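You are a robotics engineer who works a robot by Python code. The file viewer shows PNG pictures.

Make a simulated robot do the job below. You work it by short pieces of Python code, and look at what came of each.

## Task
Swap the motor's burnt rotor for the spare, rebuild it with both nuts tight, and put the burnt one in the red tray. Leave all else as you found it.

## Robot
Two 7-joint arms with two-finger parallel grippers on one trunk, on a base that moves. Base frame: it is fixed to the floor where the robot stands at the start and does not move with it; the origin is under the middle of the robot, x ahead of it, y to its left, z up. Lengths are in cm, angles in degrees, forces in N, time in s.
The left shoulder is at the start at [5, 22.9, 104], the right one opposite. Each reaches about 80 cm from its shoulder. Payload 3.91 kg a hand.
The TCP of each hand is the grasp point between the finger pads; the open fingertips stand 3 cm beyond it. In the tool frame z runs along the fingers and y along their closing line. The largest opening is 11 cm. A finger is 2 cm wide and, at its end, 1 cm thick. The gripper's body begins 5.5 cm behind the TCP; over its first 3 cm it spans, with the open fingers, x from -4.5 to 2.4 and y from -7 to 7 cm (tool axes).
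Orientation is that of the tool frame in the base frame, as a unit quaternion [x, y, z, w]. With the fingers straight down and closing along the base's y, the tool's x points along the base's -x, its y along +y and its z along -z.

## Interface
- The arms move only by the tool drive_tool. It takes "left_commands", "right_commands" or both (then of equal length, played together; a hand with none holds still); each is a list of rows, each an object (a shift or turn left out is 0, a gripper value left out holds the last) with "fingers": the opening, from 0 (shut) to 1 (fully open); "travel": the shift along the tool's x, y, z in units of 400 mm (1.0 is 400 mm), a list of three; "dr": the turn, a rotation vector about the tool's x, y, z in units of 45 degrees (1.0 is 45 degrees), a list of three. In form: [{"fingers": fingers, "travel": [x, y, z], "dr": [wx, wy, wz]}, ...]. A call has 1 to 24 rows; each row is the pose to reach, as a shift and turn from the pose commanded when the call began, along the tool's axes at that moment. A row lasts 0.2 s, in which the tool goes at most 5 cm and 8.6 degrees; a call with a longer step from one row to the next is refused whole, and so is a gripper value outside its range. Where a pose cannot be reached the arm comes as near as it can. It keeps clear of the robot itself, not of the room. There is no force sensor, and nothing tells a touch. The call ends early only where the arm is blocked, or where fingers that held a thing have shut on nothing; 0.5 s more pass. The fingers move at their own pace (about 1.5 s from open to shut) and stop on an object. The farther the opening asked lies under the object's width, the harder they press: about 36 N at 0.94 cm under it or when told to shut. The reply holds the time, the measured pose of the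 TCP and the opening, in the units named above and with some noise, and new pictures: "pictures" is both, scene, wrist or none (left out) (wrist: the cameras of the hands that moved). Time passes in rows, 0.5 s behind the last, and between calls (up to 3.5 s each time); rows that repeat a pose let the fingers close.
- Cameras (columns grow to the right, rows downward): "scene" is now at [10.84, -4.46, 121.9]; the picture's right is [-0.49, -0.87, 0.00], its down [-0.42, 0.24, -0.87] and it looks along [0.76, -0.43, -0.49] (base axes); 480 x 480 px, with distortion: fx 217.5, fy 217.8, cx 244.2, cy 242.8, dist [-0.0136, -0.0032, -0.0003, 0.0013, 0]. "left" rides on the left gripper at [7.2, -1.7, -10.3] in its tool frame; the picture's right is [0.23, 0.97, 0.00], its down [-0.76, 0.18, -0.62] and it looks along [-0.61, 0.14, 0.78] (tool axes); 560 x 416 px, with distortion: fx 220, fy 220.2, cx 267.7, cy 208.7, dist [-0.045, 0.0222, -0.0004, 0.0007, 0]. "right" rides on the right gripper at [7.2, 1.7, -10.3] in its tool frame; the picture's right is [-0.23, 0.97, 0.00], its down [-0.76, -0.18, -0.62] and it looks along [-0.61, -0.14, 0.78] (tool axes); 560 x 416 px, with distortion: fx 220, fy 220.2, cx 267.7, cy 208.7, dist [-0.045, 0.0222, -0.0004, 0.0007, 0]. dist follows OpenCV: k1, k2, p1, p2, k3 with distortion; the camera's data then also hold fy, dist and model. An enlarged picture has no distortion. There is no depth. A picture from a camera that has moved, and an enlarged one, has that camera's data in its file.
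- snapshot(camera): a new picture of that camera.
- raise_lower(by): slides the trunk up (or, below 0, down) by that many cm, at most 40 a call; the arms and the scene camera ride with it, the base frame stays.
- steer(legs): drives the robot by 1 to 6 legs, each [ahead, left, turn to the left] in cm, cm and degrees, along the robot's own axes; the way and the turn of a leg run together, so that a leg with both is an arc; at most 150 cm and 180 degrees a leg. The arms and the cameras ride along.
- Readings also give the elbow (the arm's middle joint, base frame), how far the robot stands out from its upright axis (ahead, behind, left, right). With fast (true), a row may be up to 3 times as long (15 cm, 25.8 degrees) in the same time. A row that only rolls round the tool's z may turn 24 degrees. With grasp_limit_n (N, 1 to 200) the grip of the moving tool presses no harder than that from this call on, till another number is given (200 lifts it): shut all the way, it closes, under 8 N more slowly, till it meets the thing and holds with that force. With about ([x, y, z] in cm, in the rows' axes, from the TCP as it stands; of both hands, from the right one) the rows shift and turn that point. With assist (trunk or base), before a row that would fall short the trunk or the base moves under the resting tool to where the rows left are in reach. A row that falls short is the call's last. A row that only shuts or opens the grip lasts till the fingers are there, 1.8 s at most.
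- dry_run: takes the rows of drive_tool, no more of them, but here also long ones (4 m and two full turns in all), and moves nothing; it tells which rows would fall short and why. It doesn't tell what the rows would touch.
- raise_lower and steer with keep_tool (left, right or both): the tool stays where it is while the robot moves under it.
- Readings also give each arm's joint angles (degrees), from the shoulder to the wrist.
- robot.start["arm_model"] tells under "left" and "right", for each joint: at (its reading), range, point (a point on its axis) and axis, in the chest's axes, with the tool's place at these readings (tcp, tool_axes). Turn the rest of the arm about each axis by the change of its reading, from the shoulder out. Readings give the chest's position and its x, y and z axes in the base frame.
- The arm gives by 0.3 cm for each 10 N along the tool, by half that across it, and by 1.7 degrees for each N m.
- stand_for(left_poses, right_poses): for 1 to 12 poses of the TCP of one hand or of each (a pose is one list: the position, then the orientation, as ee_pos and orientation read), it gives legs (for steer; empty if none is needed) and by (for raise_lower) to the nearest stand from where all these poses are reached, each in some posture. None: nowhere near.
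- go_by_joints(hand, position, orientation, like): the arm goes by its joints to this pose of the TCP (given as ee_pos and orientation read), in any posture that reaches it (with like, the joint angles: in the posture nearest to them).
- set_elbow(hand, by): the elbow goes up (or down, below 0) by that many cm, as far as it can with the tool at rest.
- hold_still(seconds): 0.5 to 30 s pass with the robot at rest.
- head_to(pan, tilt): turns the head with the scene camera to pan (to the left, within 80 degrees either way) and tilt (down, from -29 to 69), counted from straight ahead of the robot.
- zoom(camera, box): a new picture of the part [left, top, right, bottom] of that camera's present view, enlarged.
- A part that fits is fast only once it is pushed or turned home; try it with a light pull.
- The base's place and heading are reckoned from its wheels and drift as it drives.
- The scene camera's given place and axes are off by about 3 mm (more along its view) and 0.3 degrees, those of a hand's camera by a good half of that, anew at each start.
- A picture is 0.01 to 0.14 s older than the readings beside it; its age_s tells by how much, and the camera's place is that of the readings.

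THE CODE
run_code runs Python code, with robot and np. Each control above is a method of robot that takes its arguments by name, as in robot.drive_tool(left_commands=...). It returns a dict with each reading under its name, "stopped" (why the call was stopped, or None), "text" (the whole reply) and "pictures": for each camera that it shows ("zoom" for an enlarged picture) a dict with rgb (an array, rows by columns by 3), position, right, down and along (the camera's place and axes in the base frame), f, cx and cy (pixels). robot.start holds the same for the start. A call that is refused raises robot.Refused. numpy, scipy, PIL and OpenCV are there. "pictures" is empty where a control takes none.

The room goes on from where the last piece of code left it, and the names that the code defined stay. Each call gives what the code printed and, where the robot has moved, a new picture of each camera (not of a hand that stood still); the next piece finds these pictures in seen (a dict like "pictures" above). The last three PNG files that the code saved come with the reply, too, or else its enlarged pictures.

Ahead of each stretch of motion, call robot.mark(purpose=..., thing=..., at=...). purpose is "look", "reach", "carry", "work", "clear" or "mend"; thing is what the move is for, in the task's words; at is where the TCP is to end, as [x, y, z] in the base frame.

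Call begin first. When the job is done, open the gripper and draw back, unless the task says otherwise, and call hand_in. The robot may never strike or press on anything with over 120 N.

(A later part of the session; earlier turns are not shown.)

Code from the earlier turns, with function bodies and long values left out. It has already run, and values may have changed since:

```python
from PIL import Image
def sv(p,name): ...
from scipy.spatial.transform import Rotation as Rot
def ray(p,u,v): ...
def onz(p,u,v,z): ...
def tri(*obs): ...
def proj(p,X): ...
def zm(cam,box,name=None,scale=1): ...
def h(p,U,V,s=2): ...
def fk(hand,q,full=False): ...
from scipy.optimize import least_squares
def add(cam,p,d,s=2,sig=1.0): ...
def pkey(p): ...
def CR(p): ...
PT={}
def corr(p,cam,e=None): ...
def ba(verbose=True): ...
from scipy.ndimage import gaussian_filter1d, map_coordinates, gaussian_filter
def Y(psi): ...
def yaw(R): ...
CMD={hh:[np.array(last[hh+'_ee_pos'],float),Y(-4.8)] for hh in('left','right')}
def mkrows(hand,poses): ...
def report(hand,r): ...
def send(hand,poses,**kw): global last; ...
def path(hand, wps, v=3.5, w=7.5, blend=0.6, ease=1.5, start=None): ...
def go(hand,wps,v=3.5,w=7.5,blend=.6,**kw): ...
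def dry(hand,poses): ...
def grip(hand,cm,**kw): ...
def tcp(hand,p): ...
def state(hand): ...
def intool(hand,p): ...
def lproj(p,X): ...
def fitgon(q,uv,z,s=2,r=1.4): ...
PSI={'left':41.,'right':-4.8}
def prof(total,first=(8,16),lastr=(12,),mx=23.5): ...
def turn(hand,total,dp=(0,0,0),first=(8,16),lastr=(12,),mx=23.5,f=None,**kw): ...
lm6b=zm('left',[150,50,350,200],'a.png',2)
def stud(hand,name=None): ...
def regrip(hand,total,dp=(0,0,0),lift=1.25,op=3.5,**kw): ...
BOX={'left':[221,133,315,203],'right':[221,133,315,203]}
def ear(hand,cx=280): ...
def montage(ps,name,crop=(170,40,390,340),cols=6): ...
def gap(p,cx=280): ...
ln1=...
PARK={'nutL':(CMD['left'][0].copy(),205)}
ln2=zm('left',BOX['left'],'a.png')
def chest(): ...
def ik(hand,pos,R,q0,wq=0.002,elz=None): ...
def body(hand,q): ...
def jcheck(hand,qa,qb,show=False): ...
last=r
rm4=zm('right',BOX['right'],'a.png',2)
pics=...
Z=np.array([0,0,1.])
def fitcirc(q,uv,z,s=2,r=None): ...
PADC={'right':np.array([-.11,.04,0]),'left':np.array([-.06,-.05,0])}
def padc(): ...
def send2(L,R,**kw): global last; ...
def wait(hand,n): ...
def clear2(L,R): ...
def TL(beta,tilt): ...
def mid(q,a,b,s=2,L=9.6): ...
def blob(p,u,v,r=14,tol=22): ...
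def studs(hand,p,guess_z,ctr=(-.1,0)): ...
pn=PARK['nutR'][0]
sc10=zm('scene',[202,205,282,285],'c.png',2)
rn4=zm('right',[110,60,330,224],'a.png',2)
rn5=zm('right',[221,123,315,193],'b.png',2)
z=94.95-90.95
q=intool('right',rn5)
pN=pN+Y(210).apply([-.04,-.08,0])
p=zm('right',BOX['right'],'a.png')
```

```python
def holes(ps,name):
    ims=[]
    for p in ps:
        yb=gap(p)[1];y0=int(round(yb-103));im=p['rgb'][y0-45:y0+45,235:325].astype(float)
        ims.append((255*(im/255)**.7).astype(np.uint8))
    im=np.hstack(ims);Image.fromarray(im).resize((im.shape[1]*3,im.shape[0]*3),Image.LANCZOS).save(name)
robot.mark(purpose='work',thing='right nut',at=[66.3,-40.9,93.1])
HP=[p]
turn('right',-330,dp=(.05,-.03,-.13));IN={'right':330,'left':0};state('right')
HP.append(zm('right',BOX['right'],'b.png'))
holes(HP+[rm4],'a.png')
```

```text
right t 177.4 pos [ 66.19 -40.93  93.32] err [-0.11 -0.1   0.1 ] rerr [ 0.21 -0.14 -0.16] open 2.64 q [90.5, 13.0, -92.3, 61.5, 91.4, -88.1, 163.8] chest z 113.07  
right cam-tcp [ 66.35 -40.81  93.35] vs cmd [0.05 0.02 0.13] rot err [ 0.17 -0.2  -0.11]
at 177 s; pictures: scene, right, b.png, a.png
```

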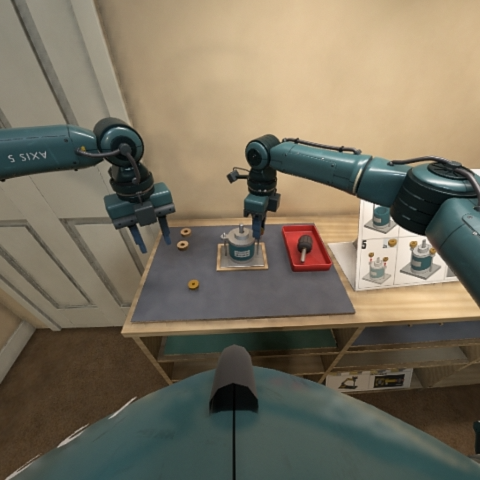

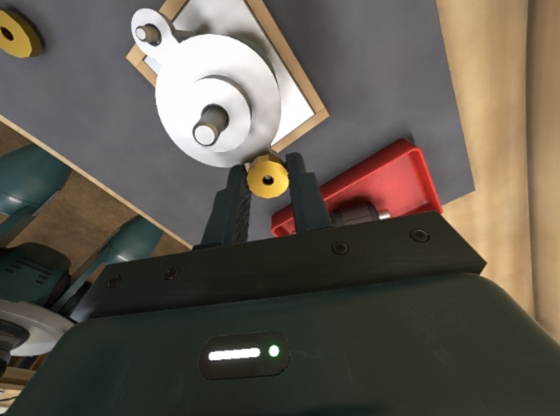

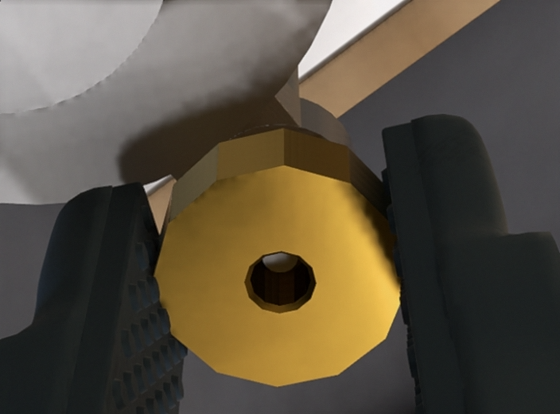

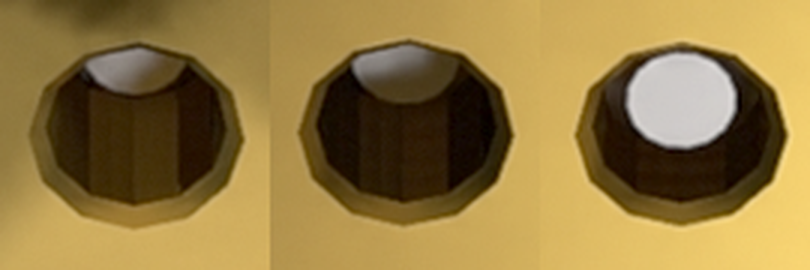

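```python
for k in range(3):
    regrip('right',330,dp=(.02,-.01,.14) if k==0 else (0,0,0),op=3.45)
    turn('right',-330,dp=(0,0,-.092));IN['right']+=330
    HP.append(zm('right',BOX['right'],'b.png'))
state('right');print(IN)
holes(HP+[rm4],'a.png')
```

```text
right t 182.3 pos [ 66.37 -40.87  93.35] err [ 0.05 -0.03 -0.01] rerr [-0.28  0.16 -0.09] open 2.61 q [89.8, 12.5, -91.1, 60.7, 90.3, -89.1, -166.6] chest z 113.05  
right t 185.9 pos [ 66.38 -40.71  93.1 ] err [ 0.06  0.13 -0.17] rerr [ 0.1   0.06 -0.16] open 2.64 q [89.2, 12.9, -90.2, 61.2, 89.6, -89.2, 163.6] chest z 112.93  
right t 190.8 pos [ 66.26 -40.77  93.26] err [-0.06  0.07 -0.01] rerr [-0.14  0.08 -0.09] open 2.64 q [88.6, 12.7, -89.4, 60.9, 88.6, -89.7, -166.5] chest z 113.37  
right t 194.4 pos [ 66.36 -40.89  93.2 ] err [ 0.04 -0.05  0.02] rerr [ 0.11 -0.2   0.  ] open 2.6 q [89.2, 12.9, -90.2, 61.2, 89.5, -89.1, 163.5] chest z 113.02  
right t 199.3 pos [ 66.27 -40.79  93.08] err [-0.05  0.05 -0.1 ] rerr [-0.08 -0.14 -0.09] open 2.64 q [88.1, 12.6, -88.4, 60.8, 87.6, -90.2, -166.5] chest z 113.18  
right t 202.9 pos [ 66.25 -40.76  93.02] err [-0.07  0.08 -0.06] rerr [ 0.16 -0.04  0.16] open 2.6 q [88.3, 12.7, -88.5, 60.9, 88.2, -90.1, 163.2] chest z 112.85  
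right cam-tcp [ 66.56 -40.93  93.01] vs cmd [ 0.24 -0.09 -0.07] rot err [0.19 0.11 0.15]
{'right': 1320, 'left': 0}
at 203 s; pictures: scene, right, b.png, a.png
```

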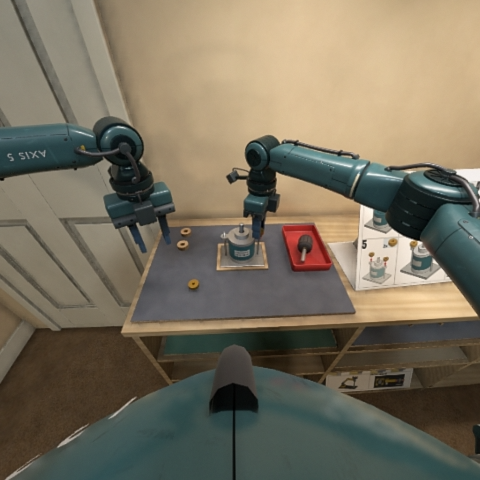

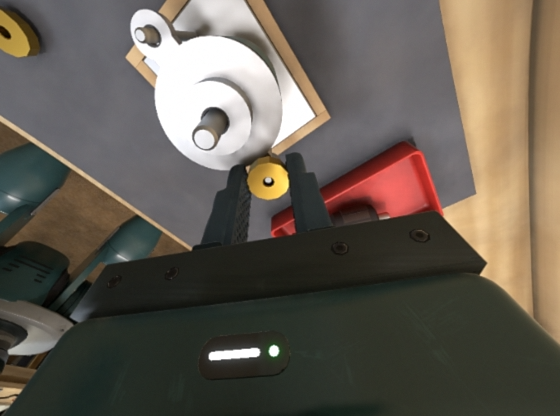

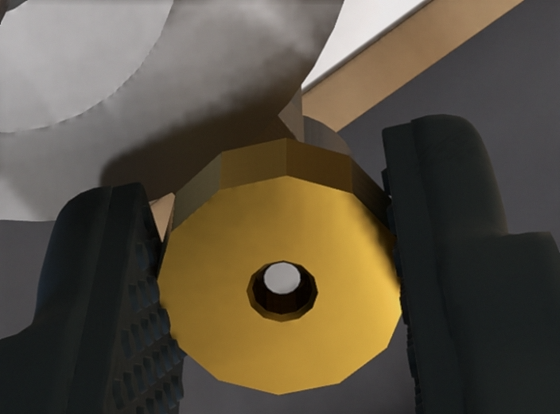

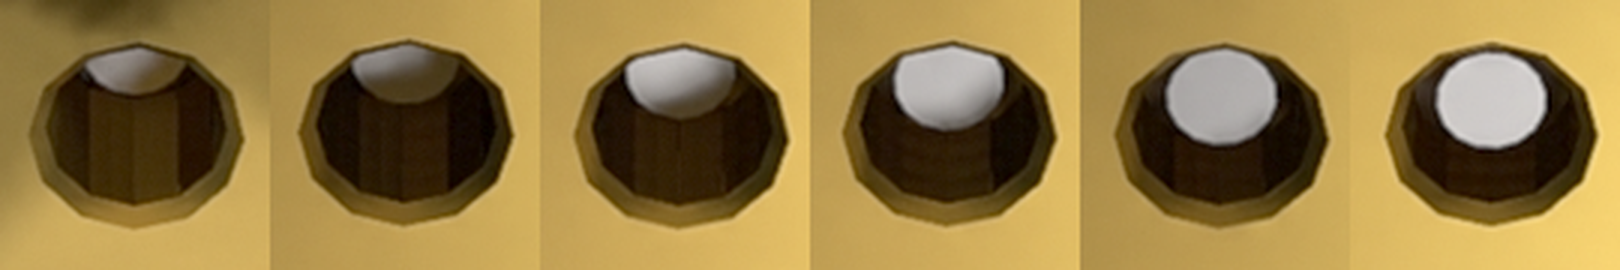

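```python
def nutphase(hand,p,z=1.85):
    q=intool(hand,p);im=gaussian_filter(np.log(p['rgb'].astype(float)+15),(.8,.8,0))
    gy,gx=np.gradient(im,axis=(0,1));G=np.sqrt((gx**2+gy**2).sum(2));G=np.minimum(G,.12)
    yb=gap(p)[1];c0=onz(q,280,yb-103,z)[:2];t=np.linspace(.08,.92,10)
    def sc(x):
        a=np.radians(x[3]+30*np.arange(13));V=np.stack([x[0]+1.4*np.cos(a),x[1]+1.4*np.sin(a),np.full(13,x[2])],1)
        P=(V[:-1,None]*(1-t[:,None])+V[1:,None]*t[:,None]).reshape(-1,3);P=P[np.abs(P[:,1]-x[1])<1.2];uv=lproj(q,P)
        return -map_coordinates(G,[uv[:,1],uv[:,0]],order=1).mean()
    from scipy.optimize import minimize
    best=min((minimize(sc,[c0[0],c0[1],zz,ph],method='Nelder-Mead',options=dict(initial_simplex=np.array([c0[0],c0[1],zz,ph])+np.vstack([np.zeros(4),np.diag([.03,.03,.08,2])]),xatol=.003,fatol=1e-5)) for ph in(0,5,10,15,20,25) for zz in(1.75,1.9)),key=lambda r:r.fun)
    return best.x
def lag(hand):
    a=(Rot.from_quat(last[hand+'_orientation'])*CMD[hand][1].inv()).as_rotvec(degrees=True)[2]
    p=zm(hand,BOX[hand]);b=(tcp(hand,p)[1]*CMD[hand][1].inv()).as_rotvec(degrees=True)[2];x=nutphase(hand,p)
    print('>> in',IN[hand],'psi',PSI[hand],'lag',round(a,2),round(b,2),'nut in grip',x);return (a+b)/2,x,p
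lag('right')
regrip('right',180,dp=(-.02,0,.04),op=3.45);l0,x0,p=lag('right');TP=[p]
turn('right',-90,dp=(0,0,-.025),lastr=(10,5));IN['right']+=90;l,x,p=lag('right');TP.append(p)
while l<.6 and abs((x[3]-x0[3]+15)%30-15)<2 and PSI['right']>-110:
    turn('right',-12,first=(4,),lastr=(4,),mx=4);IN['right']+=12;l,x,p=lag('right');TP.append(p)
holes(TP[-4:]+[rm4],'a.png');sv(p,'b.png')
```

```text
>> in 1320 psi -120 lag 0.16 0.15 nut in grip [-0.21  0.05  1.78 14.81]
right t 206.3 pos [ 66.34 -40.85  93.14] err [ 0.04 -0.01  0.02] rerr [-0.02  0.26  0.  ] open 2.65 q [87.8, 12.7, -87.7, 60.9, 87.4, -90.7, -16.7] chest z 113.07  
>> in 1320 psi 60 lag 0.0 0.01 nut in grip [-0.05  0.05  1.84 14.83]
right t 208.1 pos [ 66.27 -40.88  92.97] err [-0.03 -0.04 -0.13] rerr [ 0.22 -0.06 -0.13] open 2.62 q [88.6, 13.0, -89.0, 61.3, 88.6, -89.7, 73.5] chest z 112.92  
>> in 1410 psi -30 lag -0.13 0.0 nut in grip [-0.06  0.05  1.85 14.81]
right t 209.0 pos [ 66.26 -40.88  92.96] err [-0.04 -0.04 -0.14] rerr [0.26 0.02 0.16] open 2.62 q [88.3, 13.0, -88.4, 61.3, 88.0, -90.1, 85.4] chest z 112.92  
>> in 1422 psi -42 lag 0.16 0.13 nut in grip [-0.04  0.04  1.81 14.64]
right t 209.9 pos [ 66.25 -40.89  92.96] err [-0.05 -0.05 -0.14] rerr [ 0.31 -0.16  0.15] open 2.62 q [88.0, 13.1, -87.8, 61.5, 87.5, -90.3, 97.4] chest z 112.92  
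>> in 1434 psi -54 lag 0.15 0.28 nut in grip [-0.04  0.05  1.82 15.15]
right t 210.7 pos [ 66.25 -40.89  92.96] err [-0.05 -0.05 -0.14] rerr [ 0.19 -0.12  0.08] open 2.62 q [87.6, 13.0, -87.2, 61.4, 86.9, -90.7, 109.3] chest z 112.92  
>> in 1446 psi -66 lag 0.08 0.27 nut in grip [-0.04  0.05  1.82 15.26]
right t 211.7 pos [ 66.24 -40.89  92.95] err [-0.06 -0.05 -0.15] rerr [ 0.09 -0.07 -0.07] open 2.62 q [87.4, 13.0, -87.4, 61.5, 86.8, -90.3, 121.6] chest z 113.16  
>> in 1458 psi -78 lag -0.07 0.03 nut in grip [-0.04  0.05  1.82 15.06]
right t 212.6 pos [ 66.23 -40.89  92.95] err [-0.07 -0.05 -0.15] rerr [ 0.16 -0.16 -0.16] open 2.62 q [87.0, 13.0, -86.8, 61.5, 86.1, -90.7, 133.7] chest z 113.16  
>> in 1470 psi -90 lag -0.16 -0.02 nut in grip [-0.02  0.06  1.77 14.61]
right t 213.6 pos [ 66.23 -40.88  92.95] err [-0.07 -0.04 -0.15] rerr [-0.02 -0.16  0.07] open 2.62 q [88.0, 13.0, -88.1, 61.4, 87.4, -90.3, 145.5] chest z 113.07  
>> in 1482 psi -102 lag 0.07 0.11 nut in grip [-0.02  0.05  1.76 14.89]
right t 214.6 pos [ 66.22 -40.88  92.94] err [-0.08 -0.04 -0.16] rerr [-0.13 -0.22  0.17] open 2.62 q [87.6, 13.0, -87.4, 61.5, 86.9, -90.6, 157.5] chest z 113.07  
>> in 1494 psi -114 lag 0.17 0.08 nut in grip [-0.03  0.06  1.78 14.84]
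at 215 s; pictures: scene, right, a.png, b.png
```

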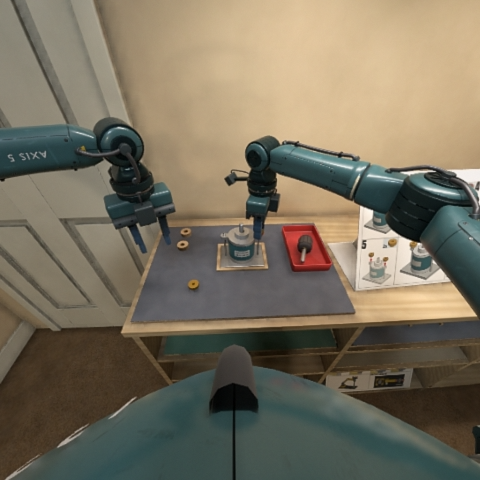

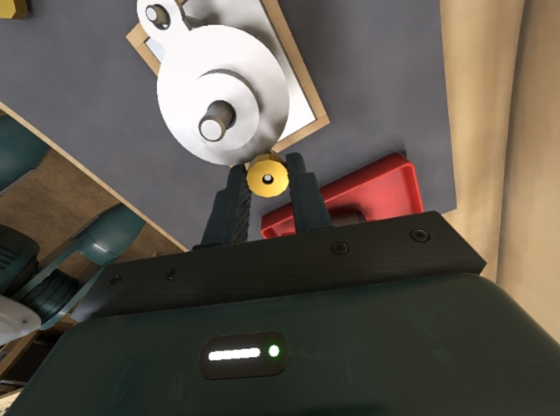

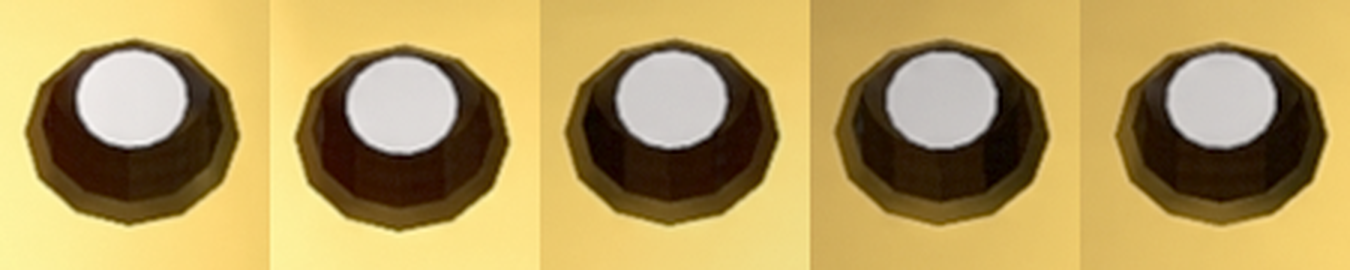

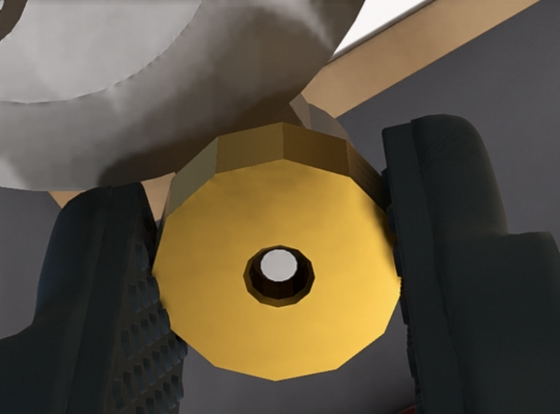

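```python
def depth(hand,p,verbose=False):
    q=intool(hand,p);x=nutphase(hand,p) if p['f']>1200 else None
    c=lproj(q,np.array([x[0],x[1],x[2]]))[0];im=p['rgb'].astype(float)
    Bc=im[...,2];yy,xx=np.mgrid[:Bc.shape[0],:Bc.shape[1]];u,v=c[0],c[1]-12
    P=[]
    for it in range(2):
        P=[]
        for a in np.radians(np.arange(-25,206,5)):
            r=np.arange(8,25,.1);s=map_coordinates(im.sum(2),[v+r*np.sin(a),u+r*np.cos(a)],order=3);d=np.gradient(gaussian_filter1d(s,4));i=d.argmin();P.append((u+r[i]*np.cos(a),v+r[i]*np.sin(a)))
        V=np.array([onz(q,*w,x[2]+.3)[:2] for w in P]);o=least_squares(lambda y:np.linalg.norm(V-y[:2],axis=1)-y[2],[*V.mean(0),.2],loss='soft_l1',f_scale=.005).x
        u,v=lproj(q,np.r_[o[:2],x[2]+.3])[0]
    cpos=np.array(q['position']);dirv=np.r_[o[:2],x[2]+.3]-cpos;e=dirv[:2]/np.linalg.norm(dirv[:2]);k=((x[:2]-cpos[:2])@e)/(dirv[:2]@e)
    return round(float(cpos[2]+k*dirv[2]-x[2]),4),round(float(o[2]),3)
print('orig',depth('right',rm4),'out 322',depth('right',pics[0]),'out 652',depth('right',pics[1]))
for n,p in zip([990,1320,1320,1410,1422,1434,1446,1458,1470,1482,1494],HP[-2:]+TP): print(n,depth('right',p))
_=zm('scene',[212,195,292,275],'a.png',2)
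_=zm('left',[440,160,534,230],'b.png',2)
```

```text
orig (0.2497, 0.203) out 322 (0.3517, 0.201) out 652 (0.4332, 0.198)
990 (0.3718, 0.201)
1320 (0.2797, 0.203)
1320 (0.2846, 0.201)
1410 (0.2558, 0.202)
1422 (0.2634, 0.202)
1434 (0.2594, 0.202)
1446 (0.2526, 0.203)
1458 (0.2541, 0.203)
1470 (0.2557, 0.202)
1482 (0.2564, 0.202)
1494 (0.2432, 0.202)
at 215 s; pictures: a.png, b.png
```

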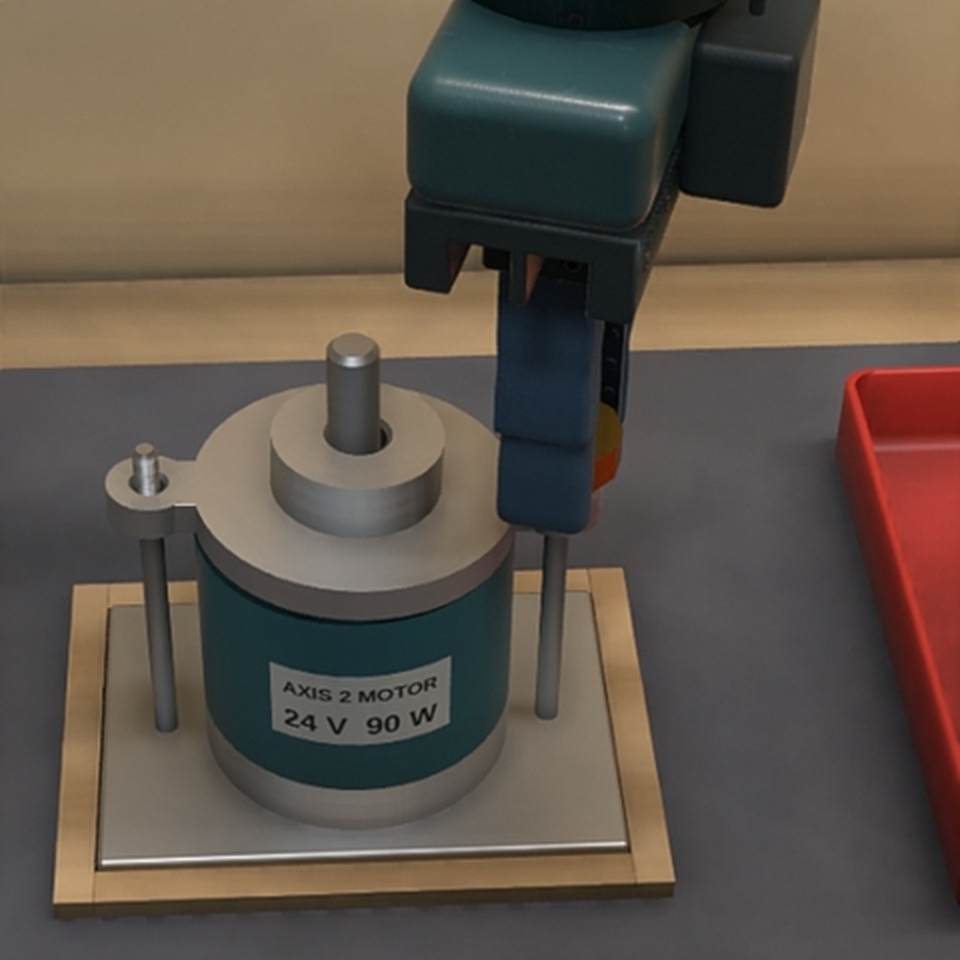

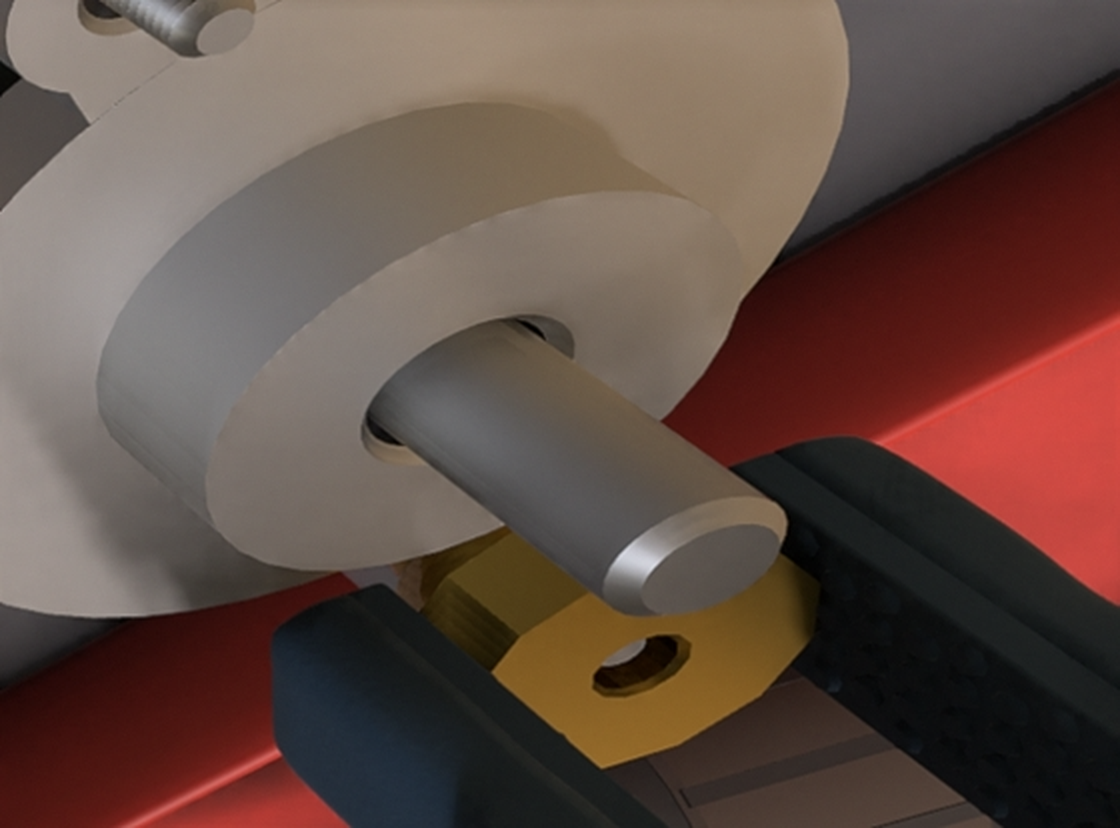

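```python
robot.mark(purpose='mend',thing='right nut',at=[66.3,-40.9,93.1])
sA=zm('scene',[202,205,282,285])
turn('right',54,dp=(0,0,.015),first=(8,15),lastr=(15,6));IN['right']-=54;l,x,p=lag('right');print(depth('right',p))
sB=zm('scene',[202,205,282,285])
def strip(ps,name,crop=(100,130,260,270),k=3):
    im=np.hstack([p['rgb'][crop[1]:crop[3],crop[0]:crop[2]] for p in ps]);Image.fromarray(im).resize((im.shape[1]*k,im.shape[0]*k),Image.LANCZOS).save(name)
strip([sc10,sA,sB],'a.png')
_=zm('left',[410,125,520,207],'b.png',2)
```

```text
right t 216.0 pos [ 66.26 -40.88  92.96] err [-0.04 -0.04 -0.15] rerr [ 0.04 -0.16  0.25] open 2.62 q [88.7, 13.0, -89.2, 61.4, 88.6, -89.6, 103.4] chest z 113.04  
>> in 1440 psi -60 lag 0.25 0.16 nut in grip [-0.06  0.04  1.85 15.02]
(0.2515, 0.203)
at 216 s; pictures: scene, right, a.png, b.png
```

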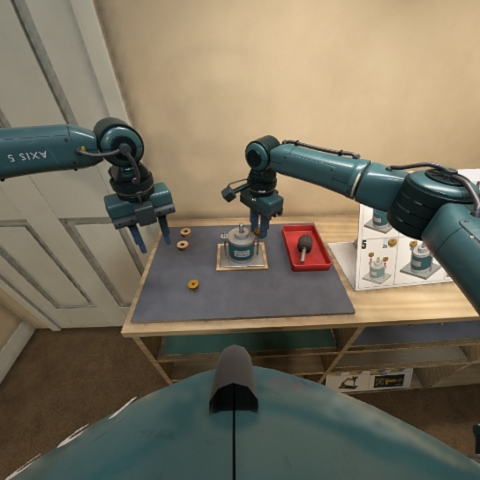

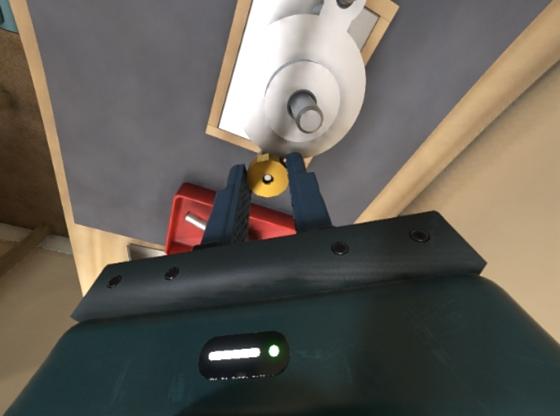

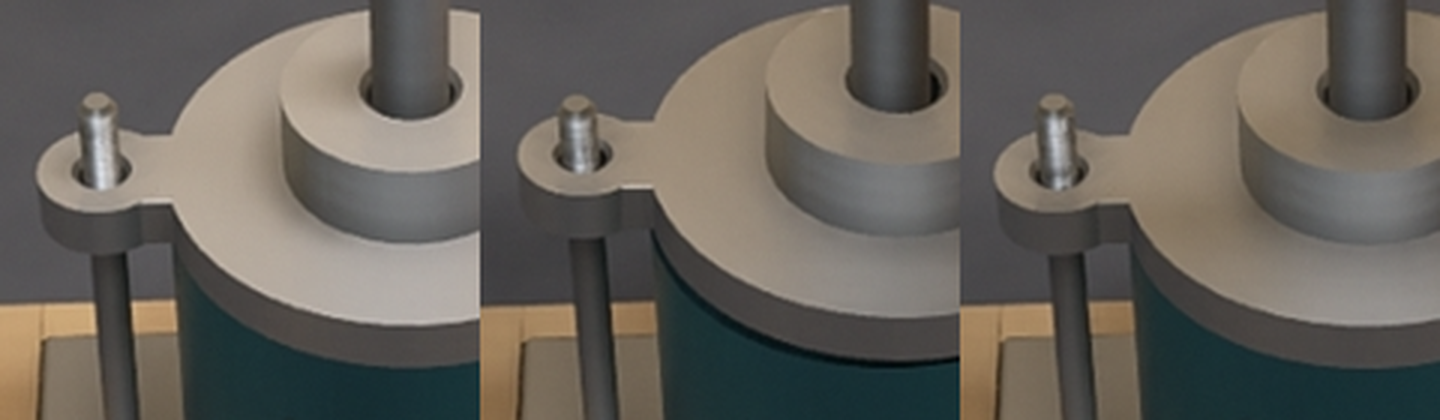

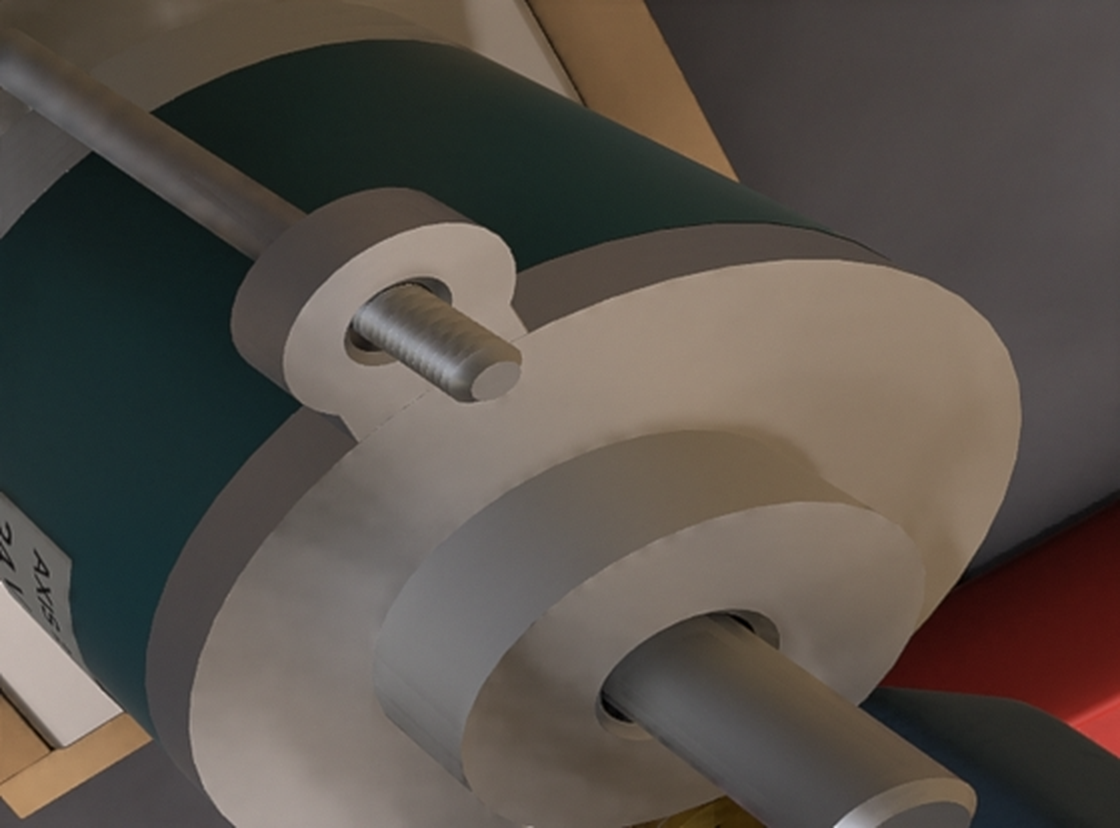

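```python
robot.mark(purpose='clear',thing='right nut',at=[59,-50,98])
pR=CMD['right'][0].copy();grip('right',3.8)
pn=PARK['nutL'][0]
Rp=path('right',[(pR+3.5*Z,None,None,1.8),([59,-50,98],Y(-60),None,3)])
Lp=path('left',[(pn+[.1,.3,5],Y(205),None),(pn+1.2*Z,None,None,2.2),(pn-.04*Z,None,None,.8)])
clear2(Lp,Rp)
robot.mark(purpose='reach',thing='left nut',at=[57.1,-22.1,84.6])
send2(Lp,Rp);PSI['left']=205;state('left')
ln3=zm('left',BOX['left']);print(nutphase('left',ln1),nutphase('left',ln2),nutphase('left',ln3),PADC['left'])
Image.fromarray(np.hstack([ln2['rgb'],ln3['rgb']])).save('b.png')
sC=zm('scene',[202,205,282,285],'c.png',2)
```

```text
right t 216.6 pos [ 66.36 -40.77  93.13] err [0.06 0.07 0.02] rerr [ 0.04 -0.16  0.41] open 3.85 q [88.7, 12.9, -89.3, 61.4, 88.7, -89.6, 103.4] chest z 113.04  
9 rows; hands apart [ 8.  7.  7.  9.  9. 12. 14. 15. 15.] card 9.6
left t 218.8 pos [ 57.   -22.04  84.57] err [ 0.   -0.04  0.02] rerr [ 0.11  0.02 -0.18] open 4.17 q [93.8, 28.7, -111.9, 95.6, -88.4, 69.8, 95.6] chest z 112.82  
right t 218.8 pos [ 58.92 -50.    97.93] err [-0.08  0.   -0.07] rerr [ 0.04 -0.16  0.25] open 3.85 q [92.7, 36.0, -86.3, 89.7, 92.1, -95.1, 108.9] chest z 112.82  
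left cam-tcp [ 57.01 -22.11  84.59] vs cmd [ 0.01 -0.11  0.04] rot err [ 0.04  0.17 -0.23]
[-0.02 -0.05  1.79 15.05] [ 0.05 -0.09  1.75 13.57] [ 0.06  0.06  1.74 13.46] [-0.06 -0.05  0.  ]
at 219 s; pictures: scene, right, left, b.png, c.png
```

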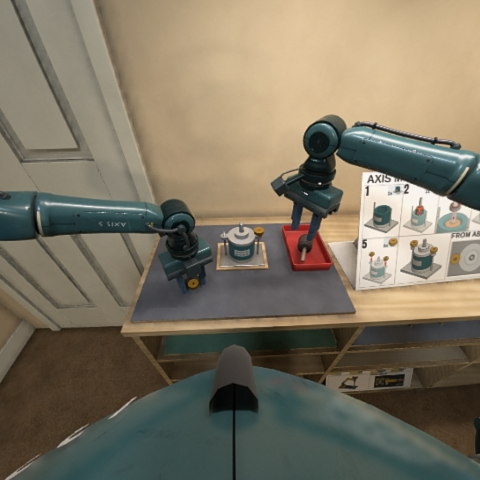

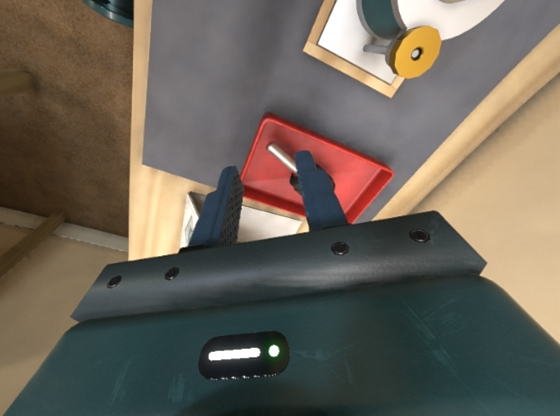

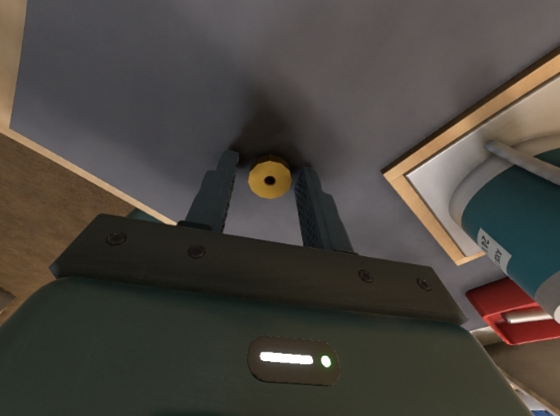

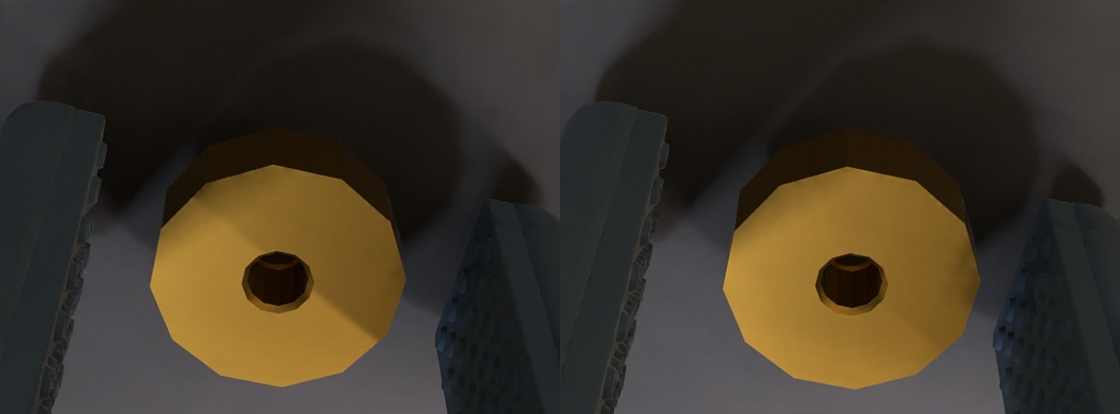

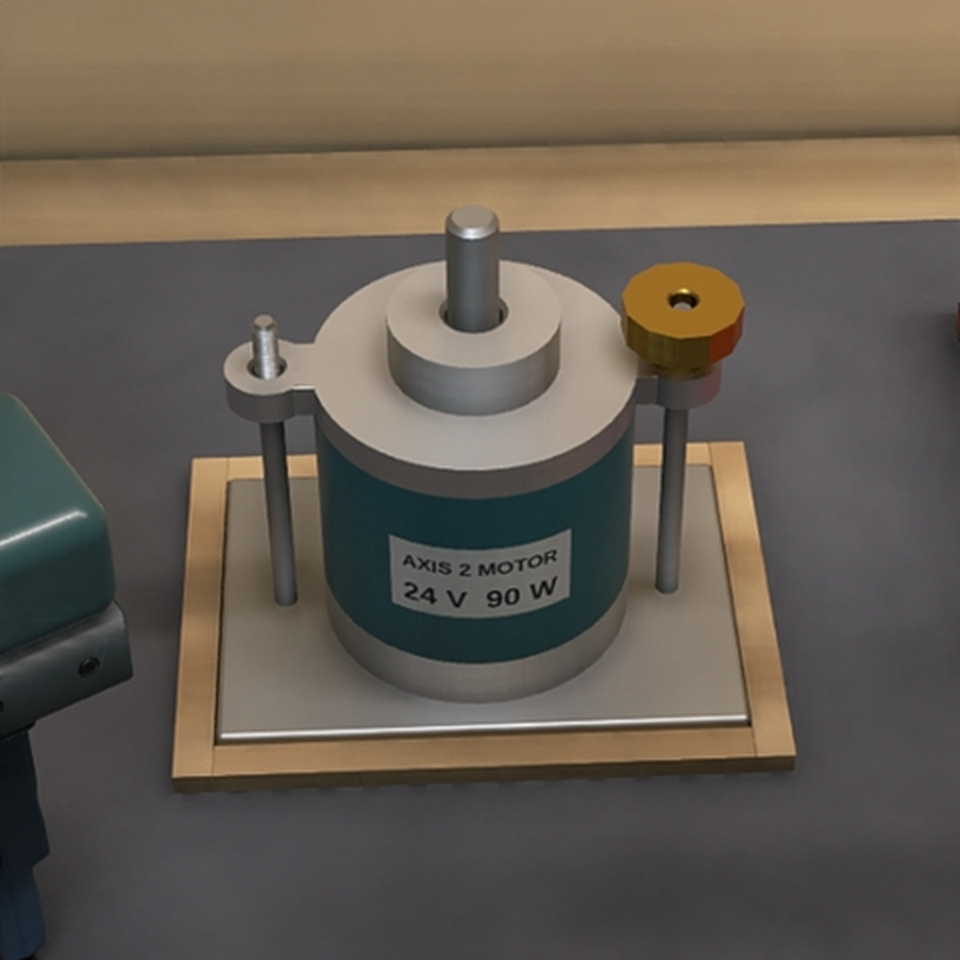

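```python
pg=CMD['left'][0]+Y(205).apply([.09,.1,-.06])
send('left',[(pg,Y(206.4),3.5/11),(pg,Y(206.4),0.)])
robot.mark(purpose='carry',thing='left nut',at=[67.15,-31.35,93.5])
pM=np.array([67.03,-31.3,0])
ps=path('left',[(pg+2*Z,Y(210),None,1.8),([58.5,-23,93.5],Y(240),None),([63.5,-27.8,97],Y(272),None),(pM+96.6*Z,Y(290),None,3),(pM+95*Z,None,None,.9)],w=8.2)
clear2(ps,wait('right',1));t=robot.dry_run(left_commands=mkrows('left',ps))['text'];print(t)
if 'every row' in t:
    send('left',ps);PSI['left']=290;state('left')
    ln5=zm('left',[221,123,315,193],'b.png',2)
    ln6=zm('left',[150,50,350,200],'a.png',2)
    print(nutphase('left',zm('left',BOX['left'])))
```

```text
left t 219.5 pos [ 57.16 -22.11  84.59] err [ 0.04 -0.06 -0.02] rerr [-0.03  0.11 -0.05] open 2.65 q [93.7, 28.4, -111.8, 95.2, -88.3, 69.8, 97.1] chest z 112.82  
15 rows; hands apart [15. 14. 14. 13. 13. 13. 12. 12. 11.  8.  6.  6.  6.  6.  6.] card 9.6
every row is in reach
left t 222.9 pos [ 67.13 -31.36  94.95] err [ 0.1  -0.06 -0.05] rerr [-0.   -0.   -0.05] open 2.61 q [99.5, 4.7, -107.3, 55.3, -72.7, 82.1, 162.7] chest z 112.96  
left cam-tcp [ 67.   -31.46  95.04] vs cmd [-0.03 -0.16  0.04] rot err [-0.04 -0.11 -0.16]
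[ 0.01 -0.05  1.72 16.01]
at 223 s; pictures: scene, left, b.png, a.png
```

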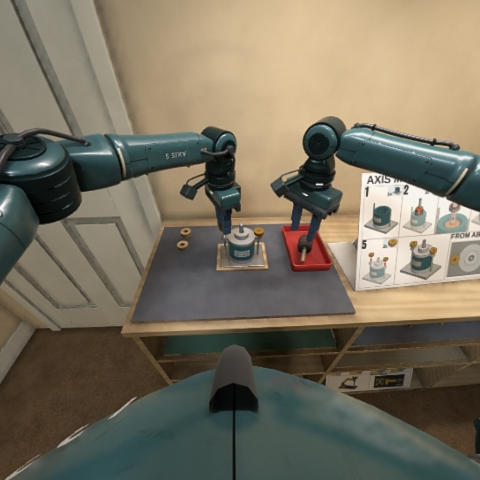

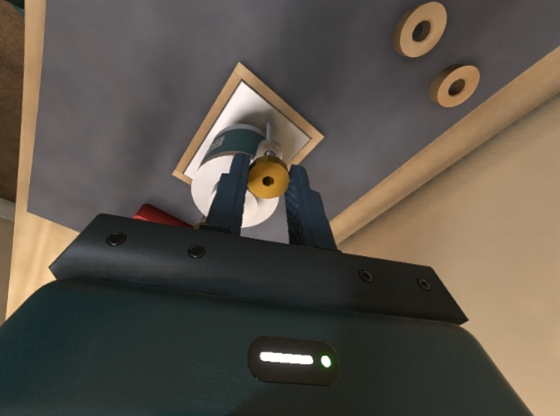

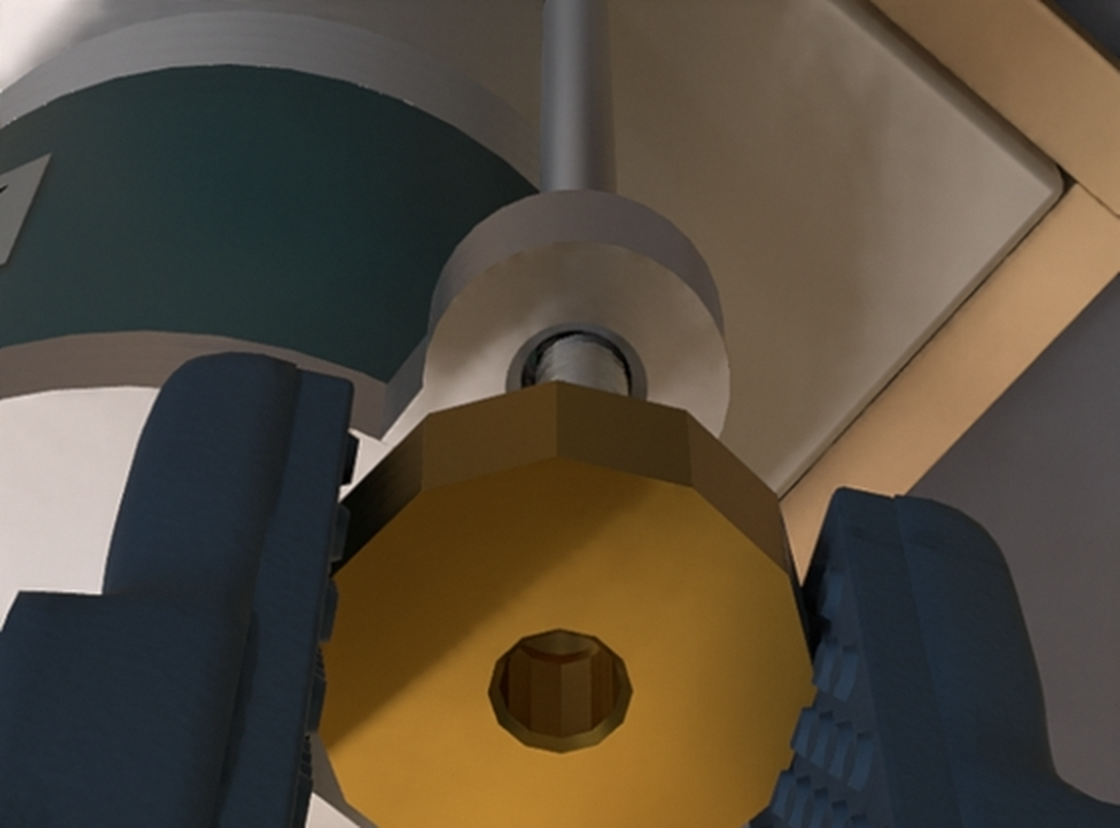

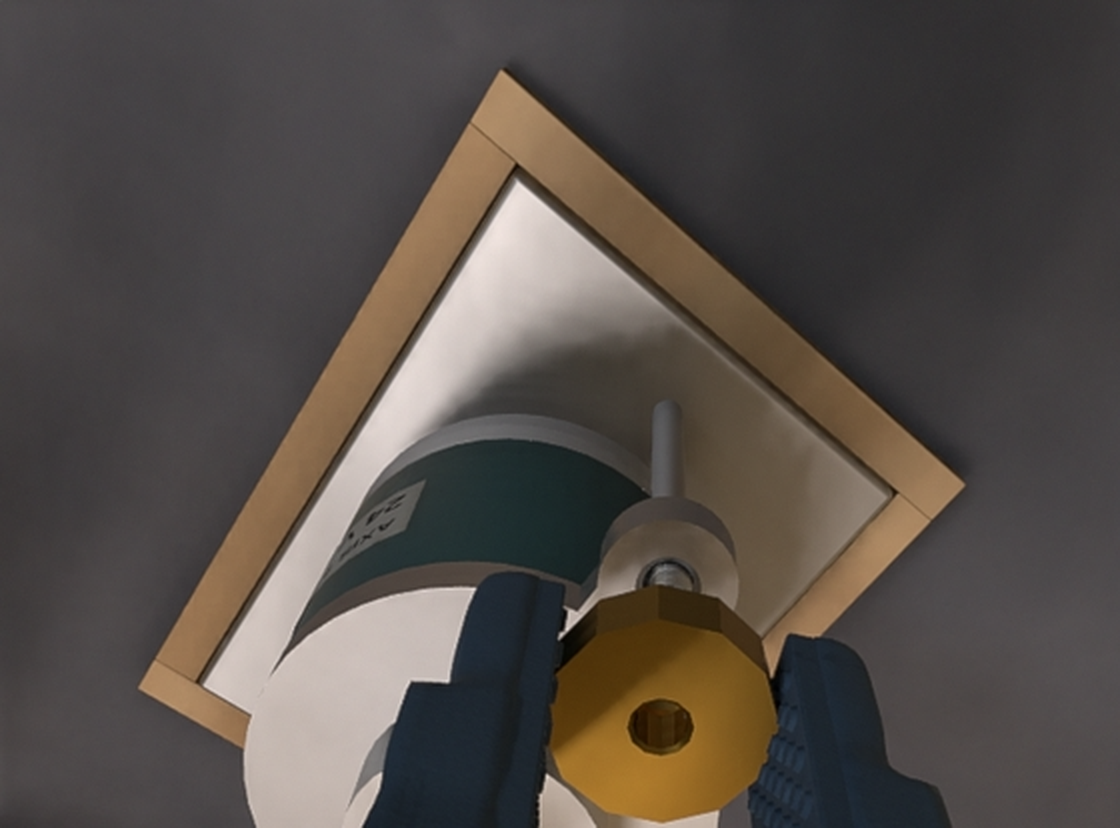

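```python
def locate(hand,p,d,psi,guess,s=2):
    q=intool(hand,p);X=np.array([PT[n] for n in d]);uv=np.array([h(p,*d[n],s)[1:] for n in d])
    def T(x,X): return (Rot.from_rotvec(np.radians(x[3:]))*Y(psi)).inv().apply(X-x[:3])
    x=least_squares(lambda x:np.r_[(lproj(q,T(x,X))-uv).ravel()/.4,x[3:]/.15],[*guess,0,0,0]).x
    return x,T(x,PT['stL'])
print('on stud earlier',locate('left',lm6b,dict(frFL=(481,95),frBL=(975,532),frFR=(103,738),labBL=(399,531),labTL=(378,590)),290,[67,-31,93]),'nut then',onz(*h(intool('left',lm6b),659,731),1.78))
print('now',locate('left',ln6,dict(frFL=(502,69),frBL=(966,485),frFR=(138,687),labBL=(426,479),labTL=(407,531)),290,[67,-31,95]))
q=intool('left',ln5)
fitcirc(q,[(578,241),(500,261),(450,305),(426,362),(660,262),(706,306),(729,372),(722,428)],5.35,r=1.02)
fitcirc(q,[(577,322),(506,386),(648,386),(527,341),(628,342)],5.35)
```

```text
on stud earlier (array([ 67.06, -31.21,  93.23,   0.12,  -0.15,   0.1 ]), array([-0.15,  0.05,  2.31])) nut then [-0.08 -0.05  1.78]
now (array([ 67.  , -31.42,  95.06,  -0.07,  -0.28,   0.01]), array([0.04, 0.17, 4.14]))
   if r= 1.02 [-0.07  0.09  5.74]
circle z 5.35 [0.11 0.04 1.  ] res 0.006
circle z 5.35 [0.1  0.04 0.46] res 0.001
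at 223 s; pictures: none, as the robot has not moved
```

```python
pM=pM+Y(290).apply([.11,.11,0])
send('left',[(pM+z*Z,Y(290),None) for z in(94.65,94.35,94.05,93.75,93.45,93.25)]);state('left')
p=zm('left',BOX['left'],'c.png');g=gap(p);print(g,pM);HL_=[p]
if g[0]<299:
    robot.mark(purpose='work',thing='left nut',at=[67.15,-31.35,93.1])
    turn('left',-330,dp=(67.05-pM[0],-31.27-pM[1],-.12));IN['left']=330;state('left')
    HL_.append(zm('left',BOX['left'],'b.png'))
holes(HL_+HP[:2],'a.png')
```

```text
left t 224.3 pos [ 67.03 -31.35  93.3 ] err [-0.07 -0.19  0.05] rerr [-0.16 -0.03 -0.21] open 2.61 q [98.0, 4.9, -107.9, 55.5, -73.4, 80.5, 162.6] chest z 112.96  
left cam-tcp [ 67.02 -31.26  93.51] vs cmd [-0.08 -0.1   0.26] rot err [-0.17  0.   -0.15]
(302.8, 390.3, 0.244) [ 67.1  -31.16   0.  ]
at 224 s; pictures: scene, left, c.png, a.png
```

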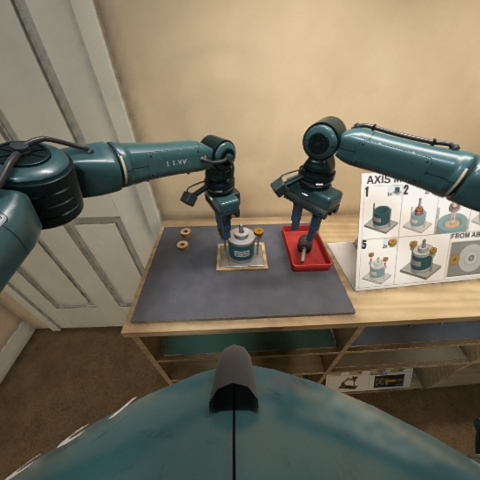

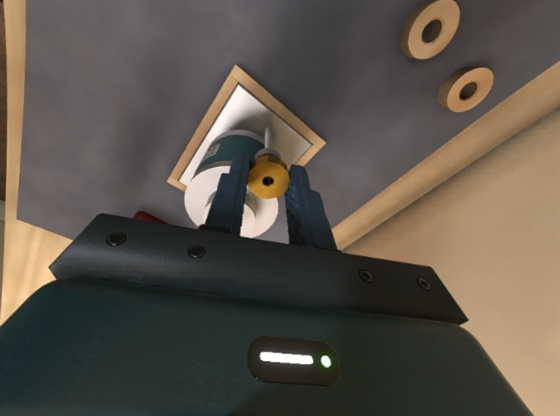

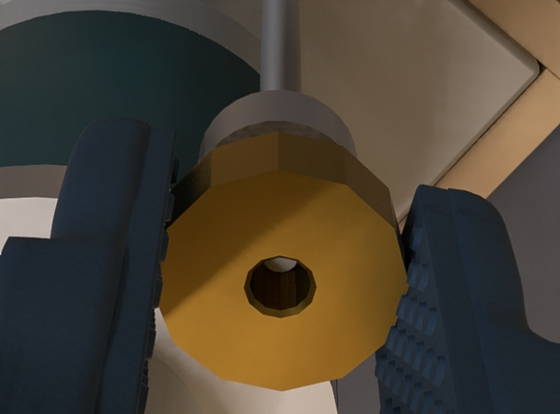

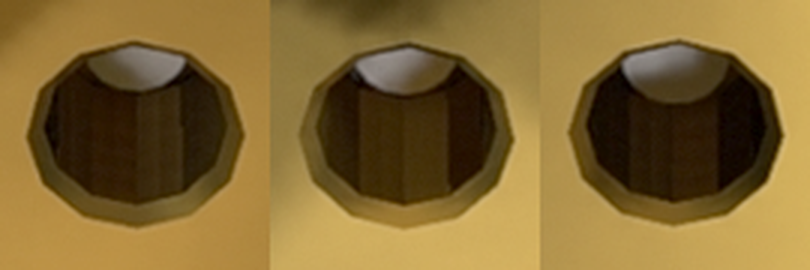

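```python
robot.mark(purpose='work',thing='left nut',at=[67.15,-31.35,93.1])
def edge(p):
    yb=gap(p)[1];col=gaussian_filter1d(np.log(p['rgb'][:,277:284].astype(float).sum(2).mean(1)+20),.7);ys=np.arange(yb-124,yb-92,.1)
    return round(float(ys[np.gradient(map_coordinates(col,[ys],order=3)).argmin()]-yb),1)
turn('left',-330,dp=(-.03,-.1,-.12));IN['left']=330
HL_.append(zm('left',BOX['left']));print([edge(p) for p in HL_],[edge(p) for p in HP])
if edge(HL_[1])-edge(HL_[0])>2.5:
    for k in range(3):
        regrip('left',330,dp=(0,-.02,.16) if k==0 else (0,0,0),op=3.45)
        turn('left',-330,dp=(0,0,-.092));IN['left']+=330
        HL_.append(zm('left',BOX['left'],'b.png'))
    lag('left');print(depth('left',HL_[-1]),[edge(p) for p in HL_])
holes(HL_+[rm4],'a.png')
_=zm('scene',[202,205,282,285],'c.png')
```

```text
left t 227.9 pos [ 67.2  -31.35  93.21] err [ 0.13 -0.09  0.08] rerr [-0.15 -0.07 -0.13] open 2.61 q [92.0, 6.0, -95.7, 55.3, -85.3, 86.5, -166.3] chest z 112.96  
[-118.6, -115.2] [-117.3, -114.0, -109.5, -104.7, -100.2]
left t 232.8 pos [ 67.16 -31.36  93.19] err [ 0.09 -0.08 -0.1 ] rerr [-0.04 -0.25  0.36] open 2.62 q [98.2, 4.8, -108.7, 55.6, -73.0, 80.0, 163.0] chest z 112.95  
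left t 237.0 pos [ 67.17 -31.36  93.13] err [ 0.1  -0.08 -0.07] rerr [ 0.11 -0.04 -0.13] open 2.62 q [91.9, 6.1, -95.7, 55.6, -85.4, 86.5, -166.0] chest z 112.96  
left t 242.5 pos [ 67.2  -31.24  93.15] err [ 0.13  0.04 -0.05] rerr [ 0.03 -0.16  0.11] open 2.62 q [99.0, 4.4, -110.3, 55.5, -71.5, 79.3, 162.7] chest z 112.99  
left t 246.1 pos [ 67.07 -31.46  93.21] err [ 0.   -0.18  0.1 ] rerr [ 0.32 -0.12  0.01] open 2.62 q [92.0, 5.8, -96.1, 55.1, -85.1, 86.3, -166.2] chest z 113.12  
left t 251.0 pos [ 67.03 -31.42  93.16] err [-0.04 -0.14  0.05] rerr [ 0.22 -0.29  0.36] open 2.63 q [99.4, 4.4, -111.3, 55.9, -70.7, 78.6, 162.9] chest z 113.03  
left t 254.7 pos [ 67.15 -31.39  93.02] err [ 0.08 -0.11  0.01] rerr [ 0.07 -0.15 -0.13] open 2.62 q [92.4, 5.9, -97.1, 55.4, -84.3, 85.8, -166.2] chest z 112.99  
>> in 1320 psi -40 lag -0.13 -0.11 nut in grip [-0.01 -0.06  1.69 15.45]
(0.2919, 0.201) [-118.6, -115.2, -111.1, -106.6, -101.8]
at 255 s; pictures: scene, left, b.png, a.png, c.png
```

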